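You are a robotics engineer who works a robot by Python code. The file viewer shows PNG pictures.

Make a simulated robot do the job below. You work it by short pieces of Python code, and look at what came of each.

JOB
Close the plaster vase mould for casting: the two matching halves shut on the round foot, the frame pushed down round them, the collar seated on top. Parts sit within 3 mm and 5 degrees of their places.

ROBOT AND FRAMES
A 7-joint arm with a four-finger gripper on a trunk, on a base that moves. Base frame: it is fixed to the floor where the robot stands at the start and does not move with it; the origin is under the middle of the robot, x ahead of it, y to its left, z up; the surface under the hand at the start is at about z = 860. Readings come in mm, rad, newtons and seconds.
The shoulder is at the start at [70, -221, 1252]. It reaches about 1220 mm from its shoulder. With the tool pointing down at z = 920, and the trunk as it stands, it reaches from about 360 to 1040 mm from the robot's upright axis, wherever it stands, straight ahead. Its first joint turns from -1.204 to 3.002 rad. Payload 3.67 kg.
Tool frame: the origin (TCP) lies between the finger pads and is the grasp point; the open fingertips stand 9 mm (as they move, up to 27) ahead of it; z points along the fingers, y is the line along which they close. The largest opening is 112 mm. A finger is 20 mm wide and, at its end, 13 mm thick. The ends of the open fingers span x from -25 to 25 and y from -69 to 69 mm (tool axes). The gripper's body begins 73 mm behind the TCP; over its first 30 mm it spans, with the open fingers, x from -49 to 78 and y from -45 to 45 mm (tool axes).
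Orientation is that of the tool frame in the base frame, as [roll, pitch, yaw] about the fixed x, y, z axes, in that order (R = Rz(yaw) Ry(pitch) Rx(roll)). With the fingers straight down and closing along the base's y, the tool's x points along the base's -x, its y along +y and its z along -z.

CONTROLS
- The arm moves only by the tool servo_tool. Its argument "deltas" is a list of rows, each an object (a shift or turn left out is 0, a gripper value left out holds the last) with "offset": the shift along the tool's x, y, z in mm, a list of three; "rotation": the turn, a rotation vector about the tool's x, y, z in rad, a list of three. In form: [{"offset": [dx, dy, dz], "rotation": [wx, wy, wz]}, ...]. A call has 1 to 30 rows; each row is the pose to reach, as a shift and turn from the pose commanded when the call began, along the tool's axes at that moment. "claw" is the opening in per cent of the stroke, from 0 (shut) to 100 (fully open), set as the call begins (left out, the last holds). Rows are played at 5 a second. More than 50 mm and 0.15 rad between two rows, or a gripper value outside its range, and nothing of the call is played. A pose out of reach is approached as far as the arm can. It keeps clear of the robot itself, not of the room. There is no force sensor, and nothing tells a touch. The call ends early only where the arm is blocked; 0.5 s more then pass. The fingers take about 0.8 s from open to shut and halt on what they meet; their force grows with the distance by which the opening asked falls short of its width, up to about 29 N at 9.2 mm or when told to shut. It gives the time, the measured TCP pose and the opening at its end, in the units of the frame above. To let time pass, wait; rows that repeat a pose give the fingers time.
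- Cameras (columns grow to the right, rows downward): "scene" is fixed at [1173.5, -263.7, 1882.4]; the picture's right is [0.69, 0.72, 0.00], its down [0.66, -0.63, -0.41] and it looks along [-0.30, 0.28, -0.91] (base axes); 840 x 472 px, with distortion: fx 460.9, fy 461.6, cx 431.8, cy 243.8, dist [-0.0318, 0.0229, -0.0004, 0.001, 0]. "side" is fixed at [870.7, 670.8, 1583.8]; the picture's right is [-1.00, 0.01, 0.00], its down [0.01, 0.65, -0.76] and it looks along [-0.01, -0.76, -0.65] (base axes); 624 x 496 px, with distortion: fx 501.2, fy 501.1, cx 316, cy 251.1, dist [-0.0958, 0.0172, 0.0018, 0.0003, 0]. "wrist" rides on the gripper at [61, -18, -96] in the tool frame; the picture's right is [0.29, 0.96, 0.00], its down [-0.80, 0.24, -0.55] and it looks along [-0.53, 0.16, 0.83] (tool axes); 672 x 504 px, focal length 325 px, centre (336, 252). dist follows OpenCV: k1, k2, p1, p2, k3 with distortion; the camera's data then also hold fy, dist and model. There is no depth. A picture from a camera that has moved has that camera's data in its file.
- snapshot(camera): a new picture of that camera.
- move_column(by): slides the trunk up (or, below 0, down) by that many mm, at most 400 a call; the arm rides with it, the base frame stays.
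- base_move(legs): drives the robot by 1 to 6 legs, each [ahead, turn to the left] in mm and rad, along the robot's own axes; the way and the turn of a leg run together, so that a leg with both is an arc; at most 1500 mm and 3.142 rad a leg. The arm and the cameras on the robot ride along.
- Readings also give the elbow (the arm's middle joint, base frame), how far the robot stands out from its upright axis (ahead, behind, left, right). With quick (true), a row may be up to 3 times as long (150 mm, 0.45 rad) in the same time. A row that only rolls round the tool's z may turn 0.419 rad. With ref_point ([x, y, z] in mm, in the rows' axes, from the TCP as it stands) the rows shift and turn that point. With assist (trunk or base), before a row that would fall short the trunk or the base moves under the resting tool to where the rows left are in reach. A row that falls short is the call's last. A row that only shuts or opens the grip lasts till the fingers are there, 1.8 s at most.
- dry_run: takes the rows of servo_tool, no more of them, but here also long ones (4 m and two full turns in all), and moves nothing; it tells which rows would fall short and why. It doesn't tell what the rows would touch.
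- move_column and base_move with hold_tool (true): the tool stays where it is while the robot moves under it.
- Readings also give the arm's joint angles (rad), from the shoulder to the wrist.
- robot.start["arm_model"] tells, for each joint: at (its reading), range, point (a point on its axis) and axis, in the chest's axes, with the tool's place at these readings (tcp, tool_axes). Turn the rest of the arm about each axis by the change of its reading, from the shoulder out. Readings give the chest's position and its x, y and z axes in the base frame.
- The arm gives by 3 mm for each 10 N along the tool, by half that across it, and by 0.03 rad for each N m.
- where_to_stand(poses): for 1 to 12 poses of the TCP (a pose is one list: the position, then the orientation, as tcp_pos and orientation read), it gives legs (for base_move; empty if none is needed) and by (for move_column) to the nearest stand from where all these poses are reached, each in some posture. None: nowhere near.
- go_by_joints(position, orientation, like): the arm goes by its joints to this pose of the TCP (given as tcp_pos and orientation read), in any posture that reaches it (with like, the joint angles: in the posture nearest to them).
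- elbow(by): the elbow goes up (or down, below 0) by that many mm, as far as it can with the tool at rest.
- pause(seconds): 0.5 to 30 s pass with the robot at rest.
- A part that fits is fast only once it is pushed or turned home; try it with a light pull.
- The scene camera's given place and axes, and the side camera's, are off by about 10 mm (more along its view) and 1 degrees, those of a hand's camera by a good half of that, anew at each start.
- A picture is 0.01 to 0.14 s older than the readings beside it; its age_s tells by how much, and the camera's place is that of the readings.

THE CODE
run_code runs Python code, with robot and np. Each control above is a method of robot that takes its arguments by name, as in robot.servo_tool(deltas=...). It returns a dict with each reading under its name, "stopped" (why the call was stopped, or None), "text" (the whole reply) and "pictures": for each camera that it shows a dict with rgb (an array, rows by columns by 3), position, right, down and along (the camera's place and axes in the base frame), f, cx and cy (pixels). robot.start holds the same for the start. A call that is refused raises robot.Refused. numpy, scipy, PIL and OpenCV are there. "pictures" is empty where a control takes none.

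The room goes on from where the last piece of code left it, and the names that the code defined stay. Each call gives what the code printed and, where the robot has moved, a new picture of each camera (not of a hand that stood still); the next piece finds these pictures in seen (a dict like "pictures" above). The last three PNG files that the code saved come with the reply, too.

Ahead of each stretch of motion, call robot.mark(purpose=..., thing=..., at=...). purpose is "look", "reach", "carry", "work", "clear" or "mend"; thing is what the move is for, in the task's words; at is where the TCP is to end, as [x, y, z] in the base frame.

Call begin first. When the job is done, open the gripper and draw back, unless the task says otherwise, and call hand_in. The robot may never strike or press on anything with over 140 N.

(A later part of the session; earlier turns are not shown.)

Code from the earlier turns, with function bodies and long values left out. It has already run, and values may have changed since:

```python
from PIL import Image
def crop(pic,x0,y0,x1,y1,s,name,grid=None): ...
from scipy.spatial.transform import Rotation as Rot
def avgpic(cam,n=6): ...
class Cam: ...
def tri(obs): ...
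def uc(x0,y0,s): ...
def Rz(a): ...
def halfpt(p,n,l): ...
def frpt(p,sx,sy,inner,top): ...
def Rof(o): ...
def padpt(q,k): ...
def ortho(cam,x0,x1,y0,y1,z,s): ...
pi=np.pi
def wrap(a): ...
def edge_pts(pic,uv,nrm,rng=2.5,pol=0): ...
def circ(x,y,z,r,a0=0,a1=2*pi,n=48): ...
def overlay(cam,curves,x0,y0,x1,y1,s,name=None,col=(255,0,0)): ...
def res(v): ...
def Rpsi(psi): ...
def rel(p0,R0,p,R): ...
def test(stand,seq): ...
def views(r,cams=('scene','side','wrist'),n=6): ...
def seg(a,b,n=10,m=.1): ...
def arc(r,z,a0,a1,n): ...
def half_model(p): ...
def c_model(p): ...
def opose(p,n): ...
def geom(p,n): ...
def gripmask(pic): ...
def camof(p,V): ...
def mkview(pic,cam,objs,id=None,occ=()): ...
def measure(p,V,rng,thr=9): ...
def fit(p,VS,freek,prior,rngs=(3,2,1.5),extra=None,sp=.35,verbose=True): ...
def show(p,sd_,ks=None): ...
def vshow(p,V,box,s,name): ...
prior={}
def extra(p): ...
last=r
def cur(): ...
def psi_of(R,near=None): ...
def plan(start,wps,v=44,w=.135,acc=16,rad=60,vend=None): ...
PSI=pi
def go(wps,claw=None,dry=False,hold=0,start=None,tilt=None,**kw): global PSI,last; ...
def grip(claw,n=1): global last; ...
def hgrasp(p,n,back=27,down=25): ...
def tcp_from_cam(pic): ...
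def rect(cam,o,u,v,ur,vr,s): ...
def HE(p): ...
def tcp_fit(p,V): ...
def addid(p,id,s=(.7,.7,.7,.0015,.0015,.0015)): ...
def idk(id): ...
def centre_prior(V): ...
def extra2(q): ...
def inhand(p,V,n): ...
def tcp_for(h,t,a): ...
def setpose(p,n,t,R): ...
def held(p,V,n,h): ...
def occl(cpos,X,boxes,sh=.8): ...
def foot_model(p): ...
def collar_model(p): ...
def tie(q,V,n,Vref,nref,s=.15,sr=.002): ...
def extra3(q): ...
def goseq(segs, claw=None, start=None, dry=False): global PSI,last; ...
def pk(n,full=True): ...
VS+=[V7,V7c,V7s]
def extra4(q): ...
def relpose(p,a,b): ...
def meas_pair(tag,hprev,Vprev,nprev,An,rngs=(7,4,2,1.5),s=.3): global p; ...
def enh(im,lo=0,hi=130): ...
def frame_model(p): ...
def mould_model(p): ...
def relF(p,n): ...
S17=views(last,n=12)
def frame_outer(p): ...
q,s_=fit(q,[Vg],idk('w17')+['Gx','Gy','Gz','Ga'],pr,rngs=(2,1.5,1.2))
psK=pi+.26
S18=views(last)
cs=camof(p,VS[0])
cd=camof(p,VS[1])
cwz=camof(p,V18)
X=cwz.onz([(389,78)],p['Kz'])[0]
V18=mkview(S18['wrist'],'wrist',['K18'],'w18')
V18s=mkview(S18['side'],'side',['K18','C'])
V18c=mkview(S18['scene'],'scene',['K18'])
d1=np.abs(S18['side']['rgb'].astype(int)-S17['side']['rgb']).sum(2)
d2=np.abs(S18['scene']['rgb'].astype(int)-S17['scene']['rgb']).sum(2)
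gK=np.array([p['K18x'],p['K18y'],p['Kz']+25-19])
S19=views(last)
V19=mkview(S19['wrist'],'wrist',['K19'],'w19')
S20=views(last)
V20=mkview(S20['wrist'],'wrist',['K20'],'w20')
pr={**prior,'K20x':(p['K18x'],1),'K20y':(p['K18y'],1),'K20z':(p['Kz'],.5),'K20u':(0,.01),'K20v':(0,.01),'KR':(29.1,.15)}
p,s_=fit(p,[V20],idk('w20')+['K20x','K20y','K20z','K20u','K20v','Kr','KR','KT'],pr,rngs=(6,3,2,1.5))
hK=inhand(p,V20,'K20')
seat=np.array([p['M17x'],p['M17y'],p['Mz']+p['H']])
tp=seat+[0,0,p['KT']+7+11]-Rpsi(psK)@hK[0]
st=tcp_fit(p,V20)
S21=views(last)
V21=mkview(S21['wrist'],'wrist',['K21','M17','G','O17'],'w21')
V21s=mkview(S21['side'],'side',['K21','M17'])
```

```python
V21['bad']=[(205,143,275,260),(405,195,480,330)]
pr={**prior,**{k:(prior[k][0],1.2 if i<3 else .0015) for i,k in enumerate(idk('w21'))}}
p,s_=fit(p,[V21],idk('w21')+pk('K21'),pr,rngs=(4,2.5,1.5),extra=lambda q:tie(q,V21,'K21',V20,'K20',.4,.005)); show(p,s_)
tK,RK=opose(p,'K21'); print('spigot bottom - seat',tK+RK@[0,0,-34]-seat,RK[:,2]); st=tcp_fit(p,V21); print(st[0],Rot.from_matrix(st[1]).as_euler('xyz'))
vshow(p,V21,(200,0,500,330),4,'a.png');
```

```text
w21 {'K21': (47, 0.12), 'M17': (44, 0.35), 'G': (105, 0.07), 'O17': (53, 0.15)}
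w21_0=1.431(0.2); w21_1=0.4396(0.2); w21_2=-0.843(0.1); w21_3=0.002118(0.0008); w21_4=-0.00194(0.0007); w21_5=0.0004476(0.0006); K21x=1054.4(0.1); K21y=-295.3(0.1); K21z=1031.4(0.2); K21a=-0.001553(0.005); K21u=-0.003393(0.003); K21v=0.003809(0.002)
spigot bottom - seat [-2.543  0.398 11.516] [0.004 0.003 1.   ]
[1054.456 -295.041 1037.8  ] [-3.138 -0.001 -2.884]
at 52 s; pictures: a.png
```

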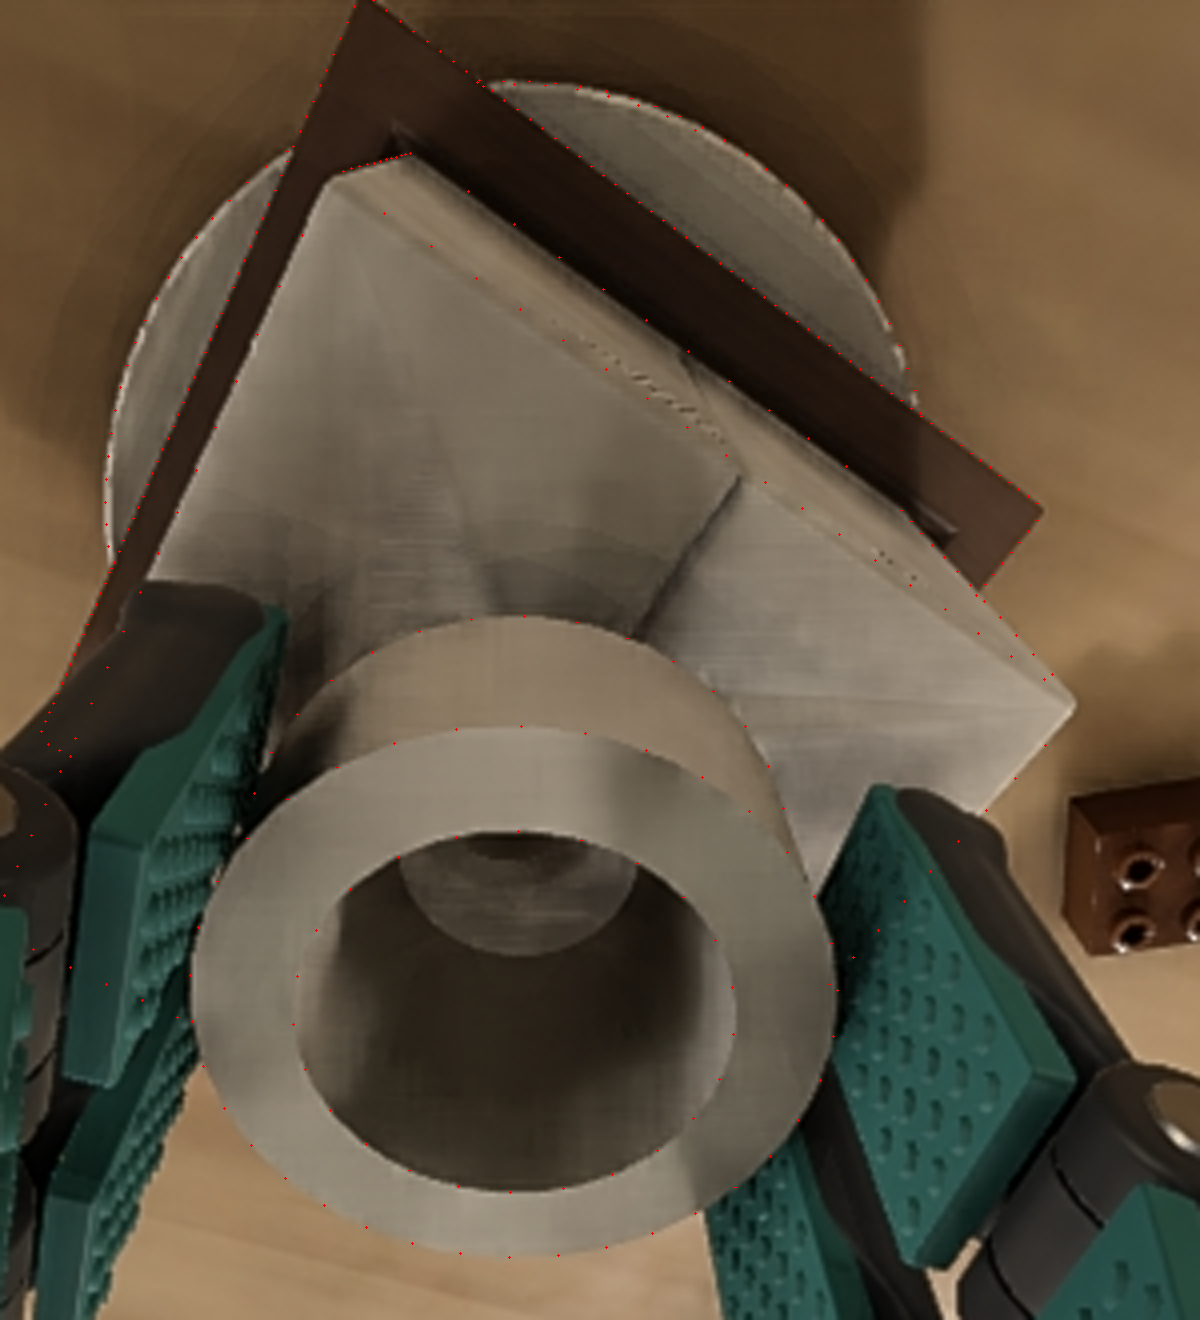

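```python
d=tK+RK@[0,0,-34]-seat; ps=psi_of(st[1],PSI); tp=st[0]-d-[0,0,7+1.5]
robot.mark(purpose='carry',thing='collar',at=[float(x) for x in tp])
goseq([([[tp[0],tp[1],st[0][2]-7,ps]],dict(v=4,acc=4,vend=4)),([list(tp)+[ps]],dict(v=4,acc=4,vend=2.5))],start=(st[0],Rpsi(ps)))
S22=views(last)
addid(p,'w22'); V22=mkview(S22['wrist'],'wrist',['K22','M17','G','O17'],'w22'); centre_prior(V22); held(p,V22,'K22',inhand(p,V21,'K21'))
V22['bad']=[(205,143,275,260),(405,195,480,330)]
pr={**prior,**{k:(prior[k][0],1.2 if i<3 else .0015) for i,k in enumerate(idk('w22'))}}
p,s_=fit(p,[V22],idk('w22')+pk('K22'),pr,rngs=(5,2.5,1.5),extra=lambda q:tie(q,V22,'K22',V21,'K21',1,.02)); show(p,s_)
tK,RK=opose(p,'K22'); print('shoulder - mould top',tK+RK@[0,0,-p['KT']]-seat,RK[:,2],'in hand',inhand(p,V22,'K22')[0])
vshow(p,V22,(170,0,540,330),4,'a.png'); crop(S22['side'],195,130,275,225,11,'b.png');
```

```text
target [1056.999 -295.438 1017.784    3.399] rows 6 | tcp [1056.3, -296.3, 1018.7] [-3.139, -0.001, -2.883] grip 56.3 stopped None t 53.8
w22 {'K22': (38, 0.09), 'M17': (42, 0.45), 'G': (100, 0.08), 'O17': (48, 0.12)}
w22_0=-0.04811(0.1); w22_1=0.2901(0.2); w22_2=-0.4446(0.1); w22_3=0.0007959(0.0008); w22_4=0.0005679(0.0006); w22_5=0.0004329(0.0007); K22x=1056.4(0.1); K22y=-295.4(0.09); K22z=1012.9(0.2); K22a=-0.001889(0.02); K22u=-0.002431(0.004); K22v=0.00272(0.003)
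shoulder - mould top [-0.515  0.357  0.424] [0.003 0.002 1.   ] in hand [ 0.052 -0.217  6.491]
at 54 s; pictures: scene, wrist, side, a.png, b.png
```

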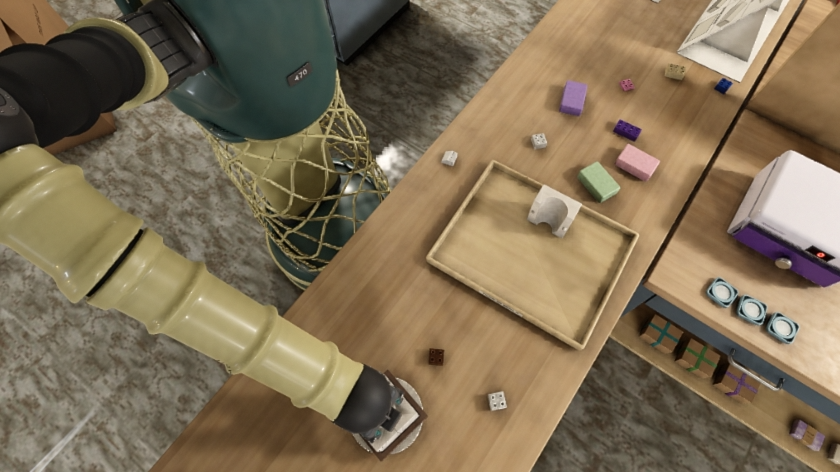

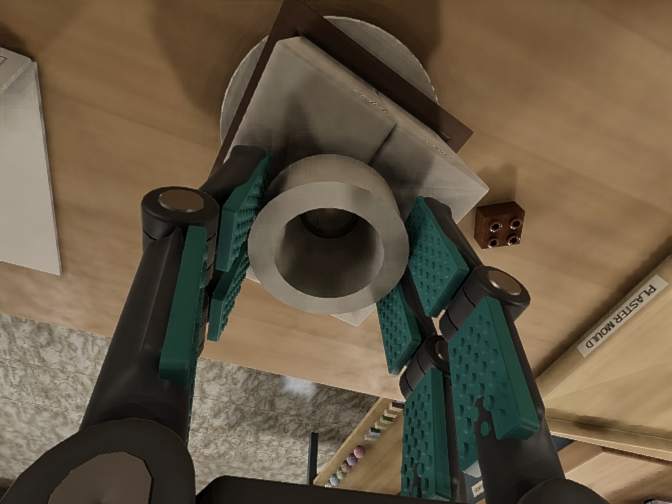

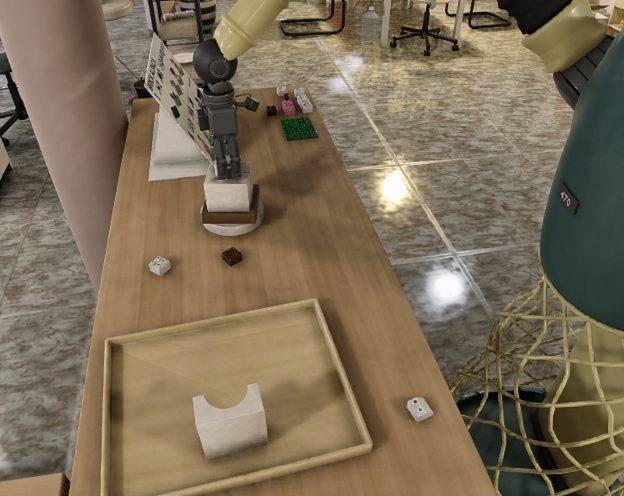

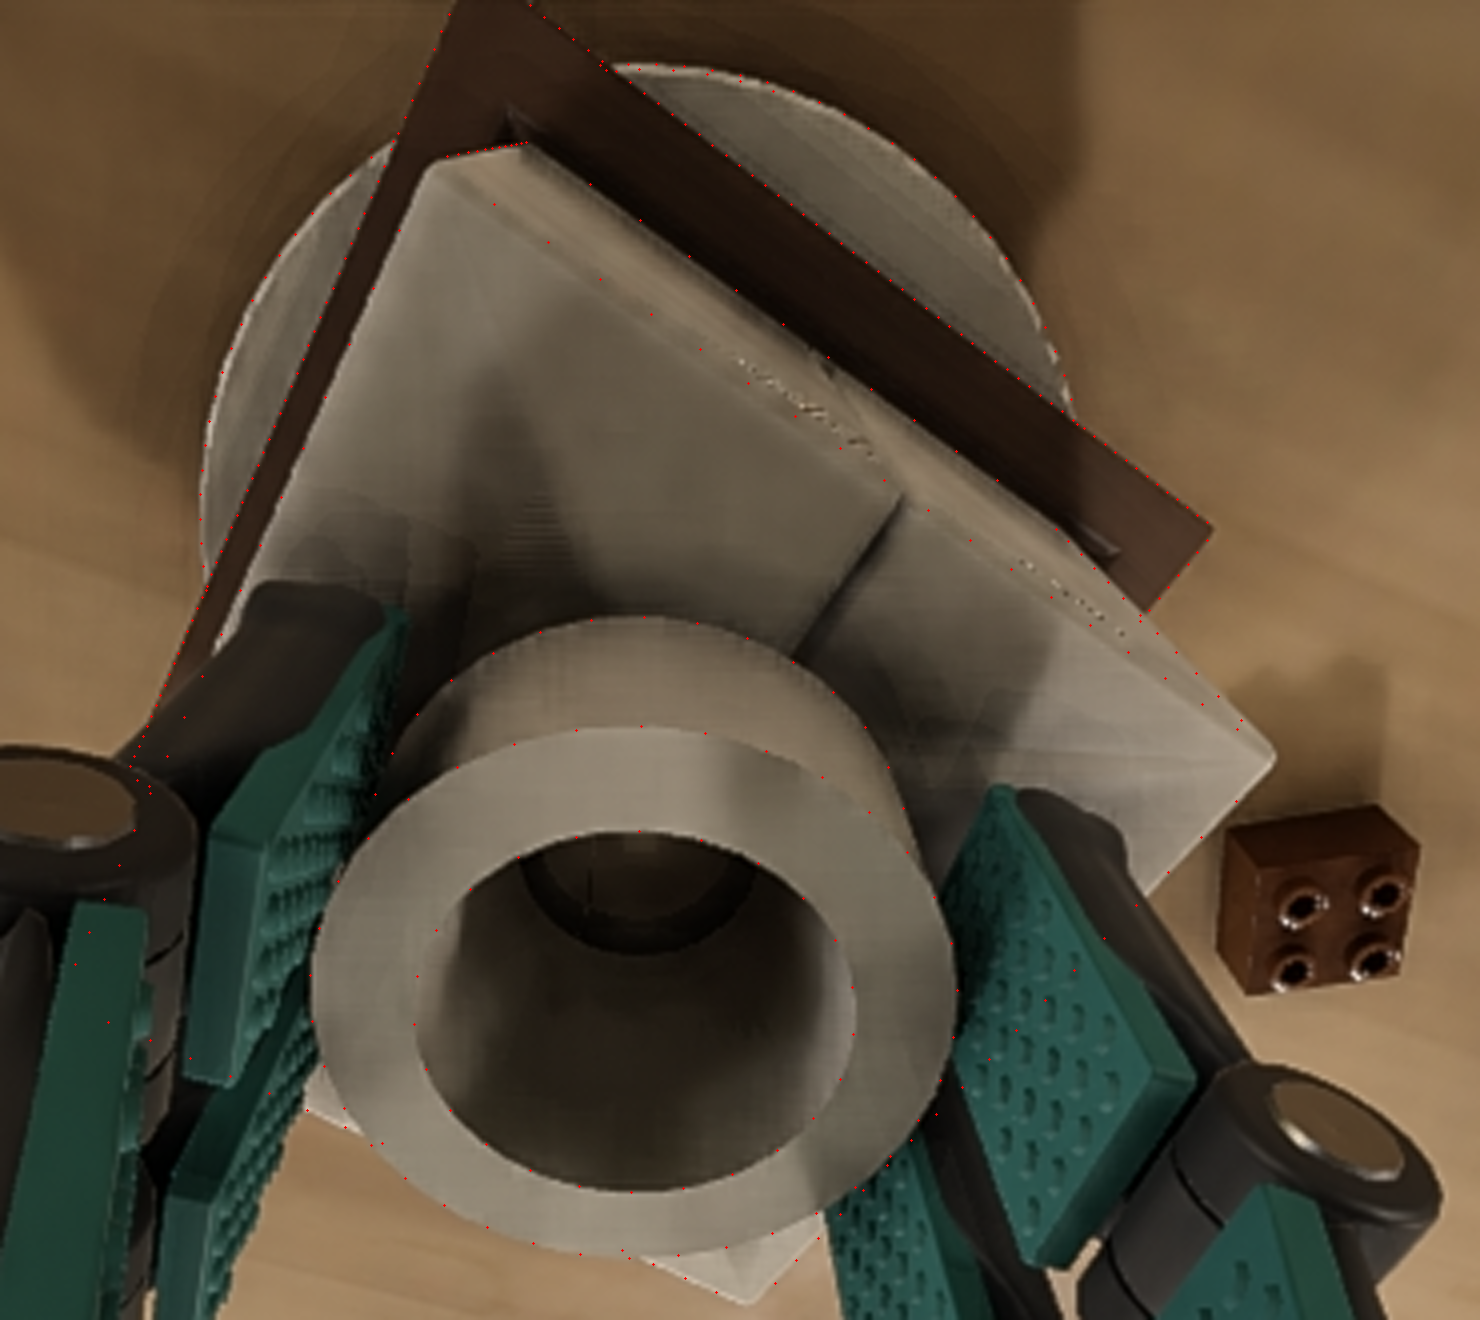

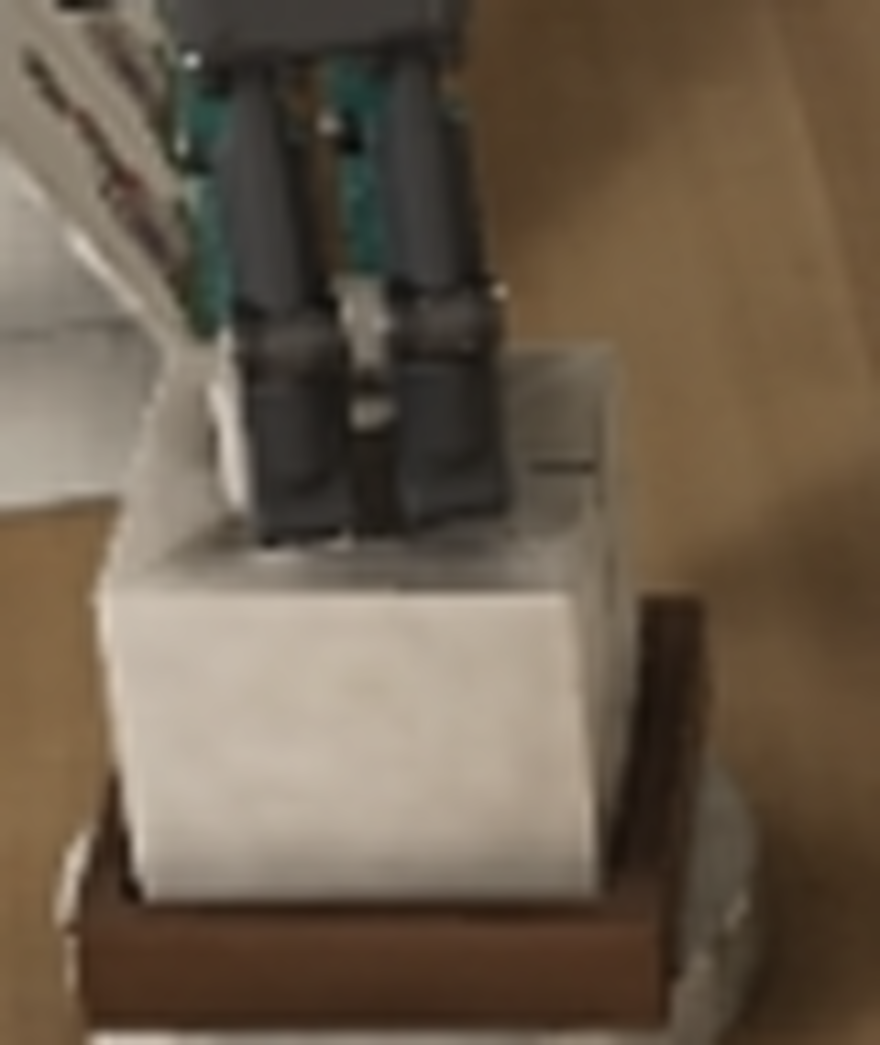

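```python
a,_=cur(); end=[float(a[0]-85),float(a[1]+10),1135.]
robot.mark(purpose='clear',thing='collar',at=end)
grip(100)
a,_=cur()
go([[a[0],a[1],1090,PSI],end+[PSI]],acc=16,rad=35)
S23=views(last,n=10)
for k in 'xyza': p['M23'+k]=p['M17'+k]; p['G23'+k]=p['G'+k]
for k in 'xyz': p['O23'+k]=p['O17'+k]
for k in 'xyzuva': p['K23'+k]=p['K22'+k]
ob=['K23','M23','G23','O23']
addid(p,'w23'); V23=mkview(S23['wrist'],'wrist',ob,'w23'); centre_prior(V23)
V23s=mkview(S23['side'],'side',ob); V23c=mkview(S23['scene'],'scene',ob)
pr={**prior,**{k:(prior[k][0],1.2 if i<3 else .0015) for i,k in enumerate(idk('w23'))}}
p,s_=fit(p,[V23],idk('w23'),pr,rngs=(4,2))
p,s_=fit(p,[V23,V23s,V23c],idk('w23')+['K23x','K23y','K23z','K23u','K23v','M23x','M23y','M23a','G23x','G23y','G23z','G23a','O23x','O23y'],pr,rngs=(2,1.5)); show(p,s_)
print('mould-foot',p['M23x']-p['O23x'],p['M23y']-p['O23y'])
print('frame-mould',p['G23x']-p['M23x'],p['G23y']-p['M23y'],p['G23z']-p['M23z'],p['G23a']+pi/2-p['M23a'])
print('collar-mould',p['K23x']-p['M23x'],p['K23y']-p['M23y'],p['K23z']-p['KT']-p['M23z']-p['H'])
vshow(p,V23,(210,110,450,330),5,'a.png'); crop(S23['side'],190,140,275,245,10,'b.png'); crop(S23['scene'],330,355,445,472,8,'c.png');
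```

```text
tcp [1056.7, -296.1, 1016.2] [-3.141, -0.002, -2.883] grip 111.8 stopped None t 54.9
target [ 971.3   -286.3   1135.       3.399] rows 6 | tcp [969.8, -285.4, 1134.3] [-3.141, 0.003, -2.884] grip 111.8 stopped None t 56.7 q [2.635, 0.45, 0.143, 1.887, -0.63, -0.864, 0.147]
w23 {'K23': (66, 0.1), 'M23': (88, 0.23), 'G23': (136, 0.12), 'O23': (77, 0.24)}
w23 {'K23': (66, 0.14), 'M23': (89, 0.16), 'G23': (133, 0.09), 'O23': (73, 0.18)}
side {'K23': (65, 0.2), 'M23': (85, 0.14), 'G23': (58, 0.3), 'O23': (103, 0.28)}
scene {'K23': (78, 0.14), 'M23': (112, 0.25), 'G23': (222, 0.11), 'O23': (113, 0.17)}
w23_0=0.3515(0.3); w23_1=-0.2692(0.3); w23_2=-1.152(0.2); w23_3=-0.0009159(0.001); w23_4=0.0004223(0.0009); w23_5=-0.0005945(0.001); K23x=1056.2(0.1); K23y=-295.7(0.09); K23z=1012.7(0.1); K23u=-0.002383(0.004); K23v=0.005998(0.004); M23x=1056.6(0.08); M23y=-295.9(0.07); M23a=1.563(0.002); G23x=1057.1(0.07); G23y=-295.6(0.06); G23z=885.0(0.2); G23a=-0.007512(0.001); O23x=1057.0(0.08); O23y=-295.4(0.08)
mould-foot -0.3920528863720847 -0.5451260498890633
frame-mould 0.4191738228255417 0.30637094394353426 -1.625141209387607 0.00012701480301613444
collar-mould -0.47919523068480885 0.18159374063208134 0.21596623046103502
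at 57 s; pictures: scene, wrist, side, a.png, b.png, c.png
```

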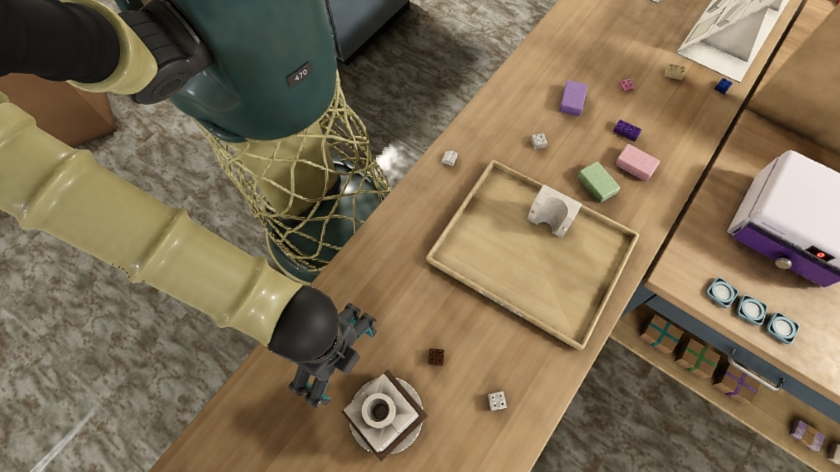

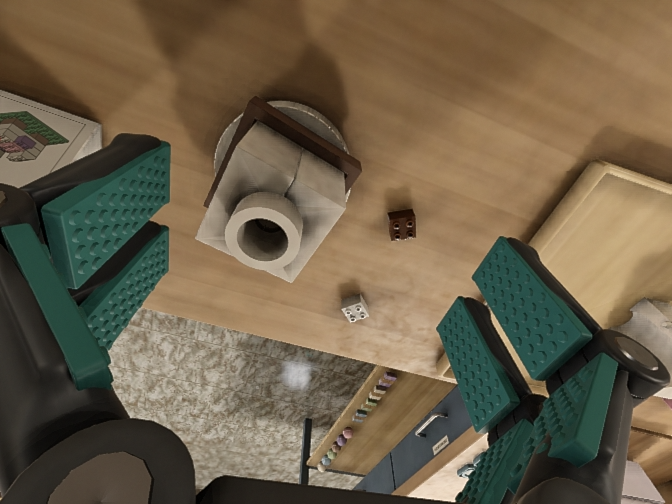

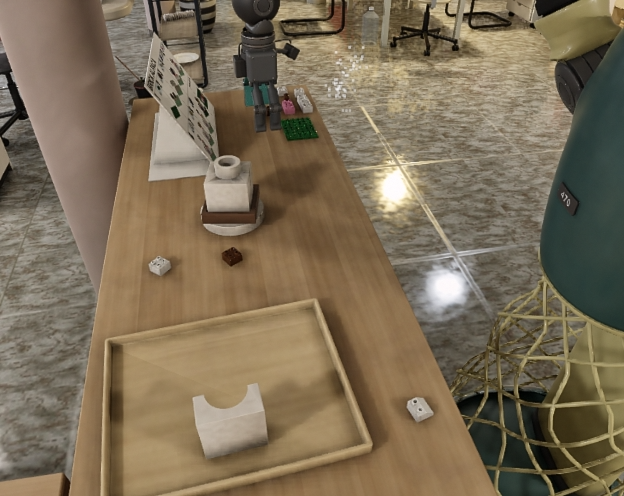

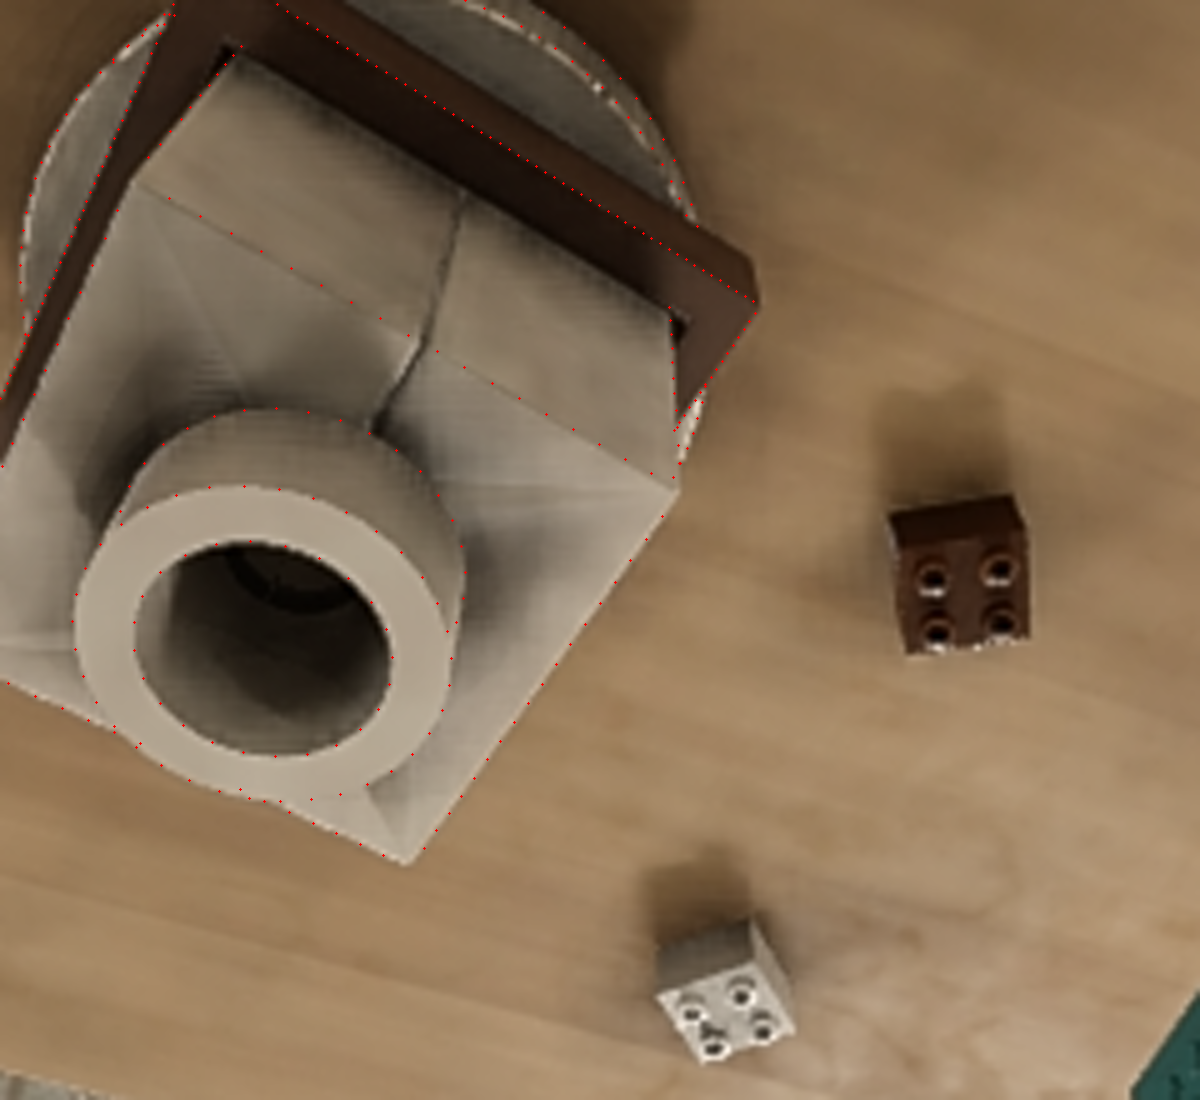

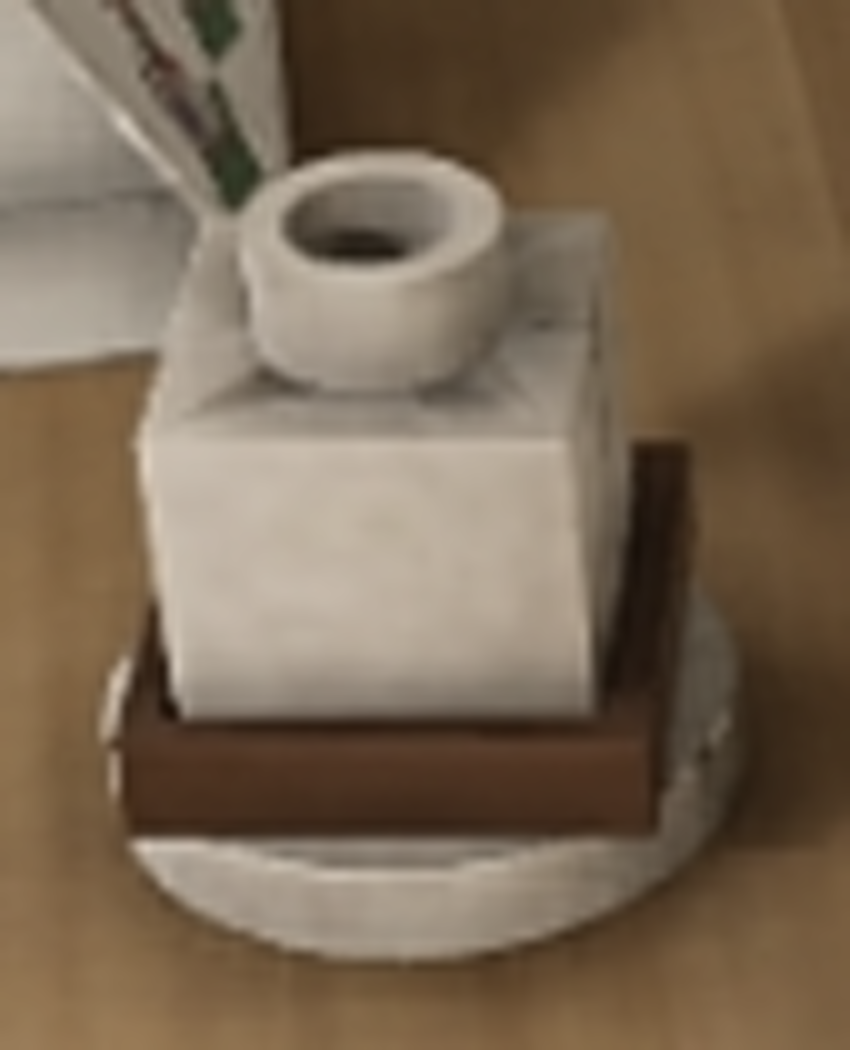

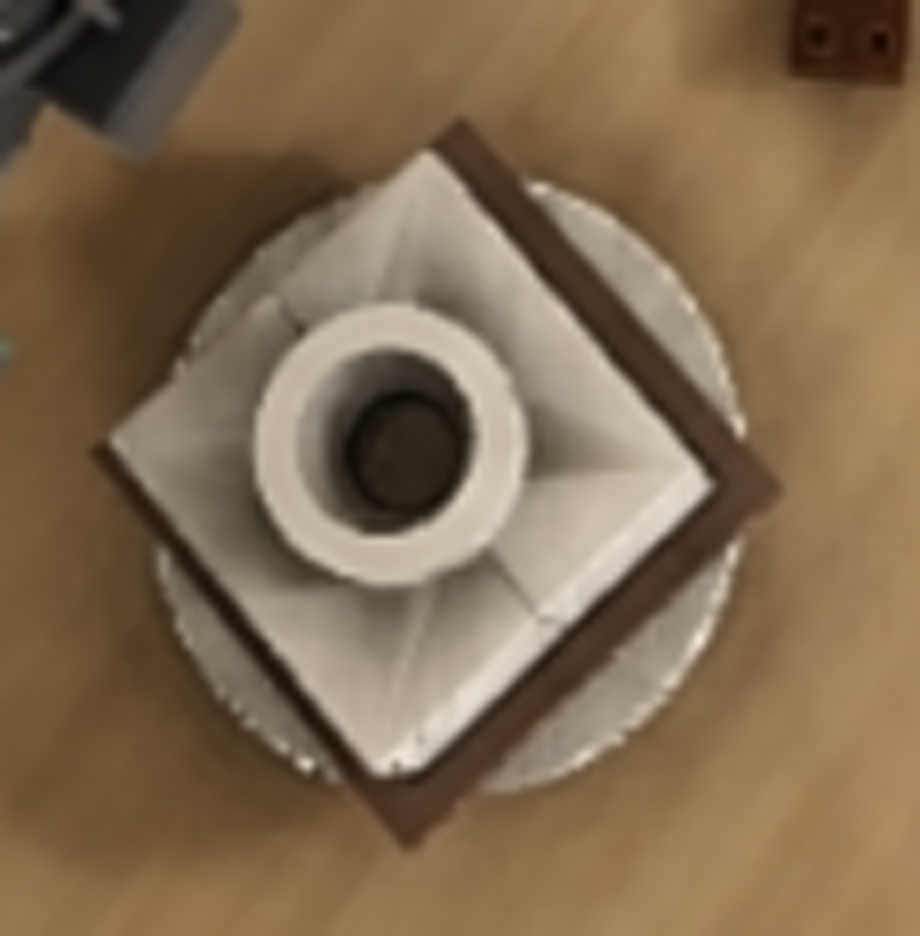

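Request:
hand_in()

```text
Handed in.
```

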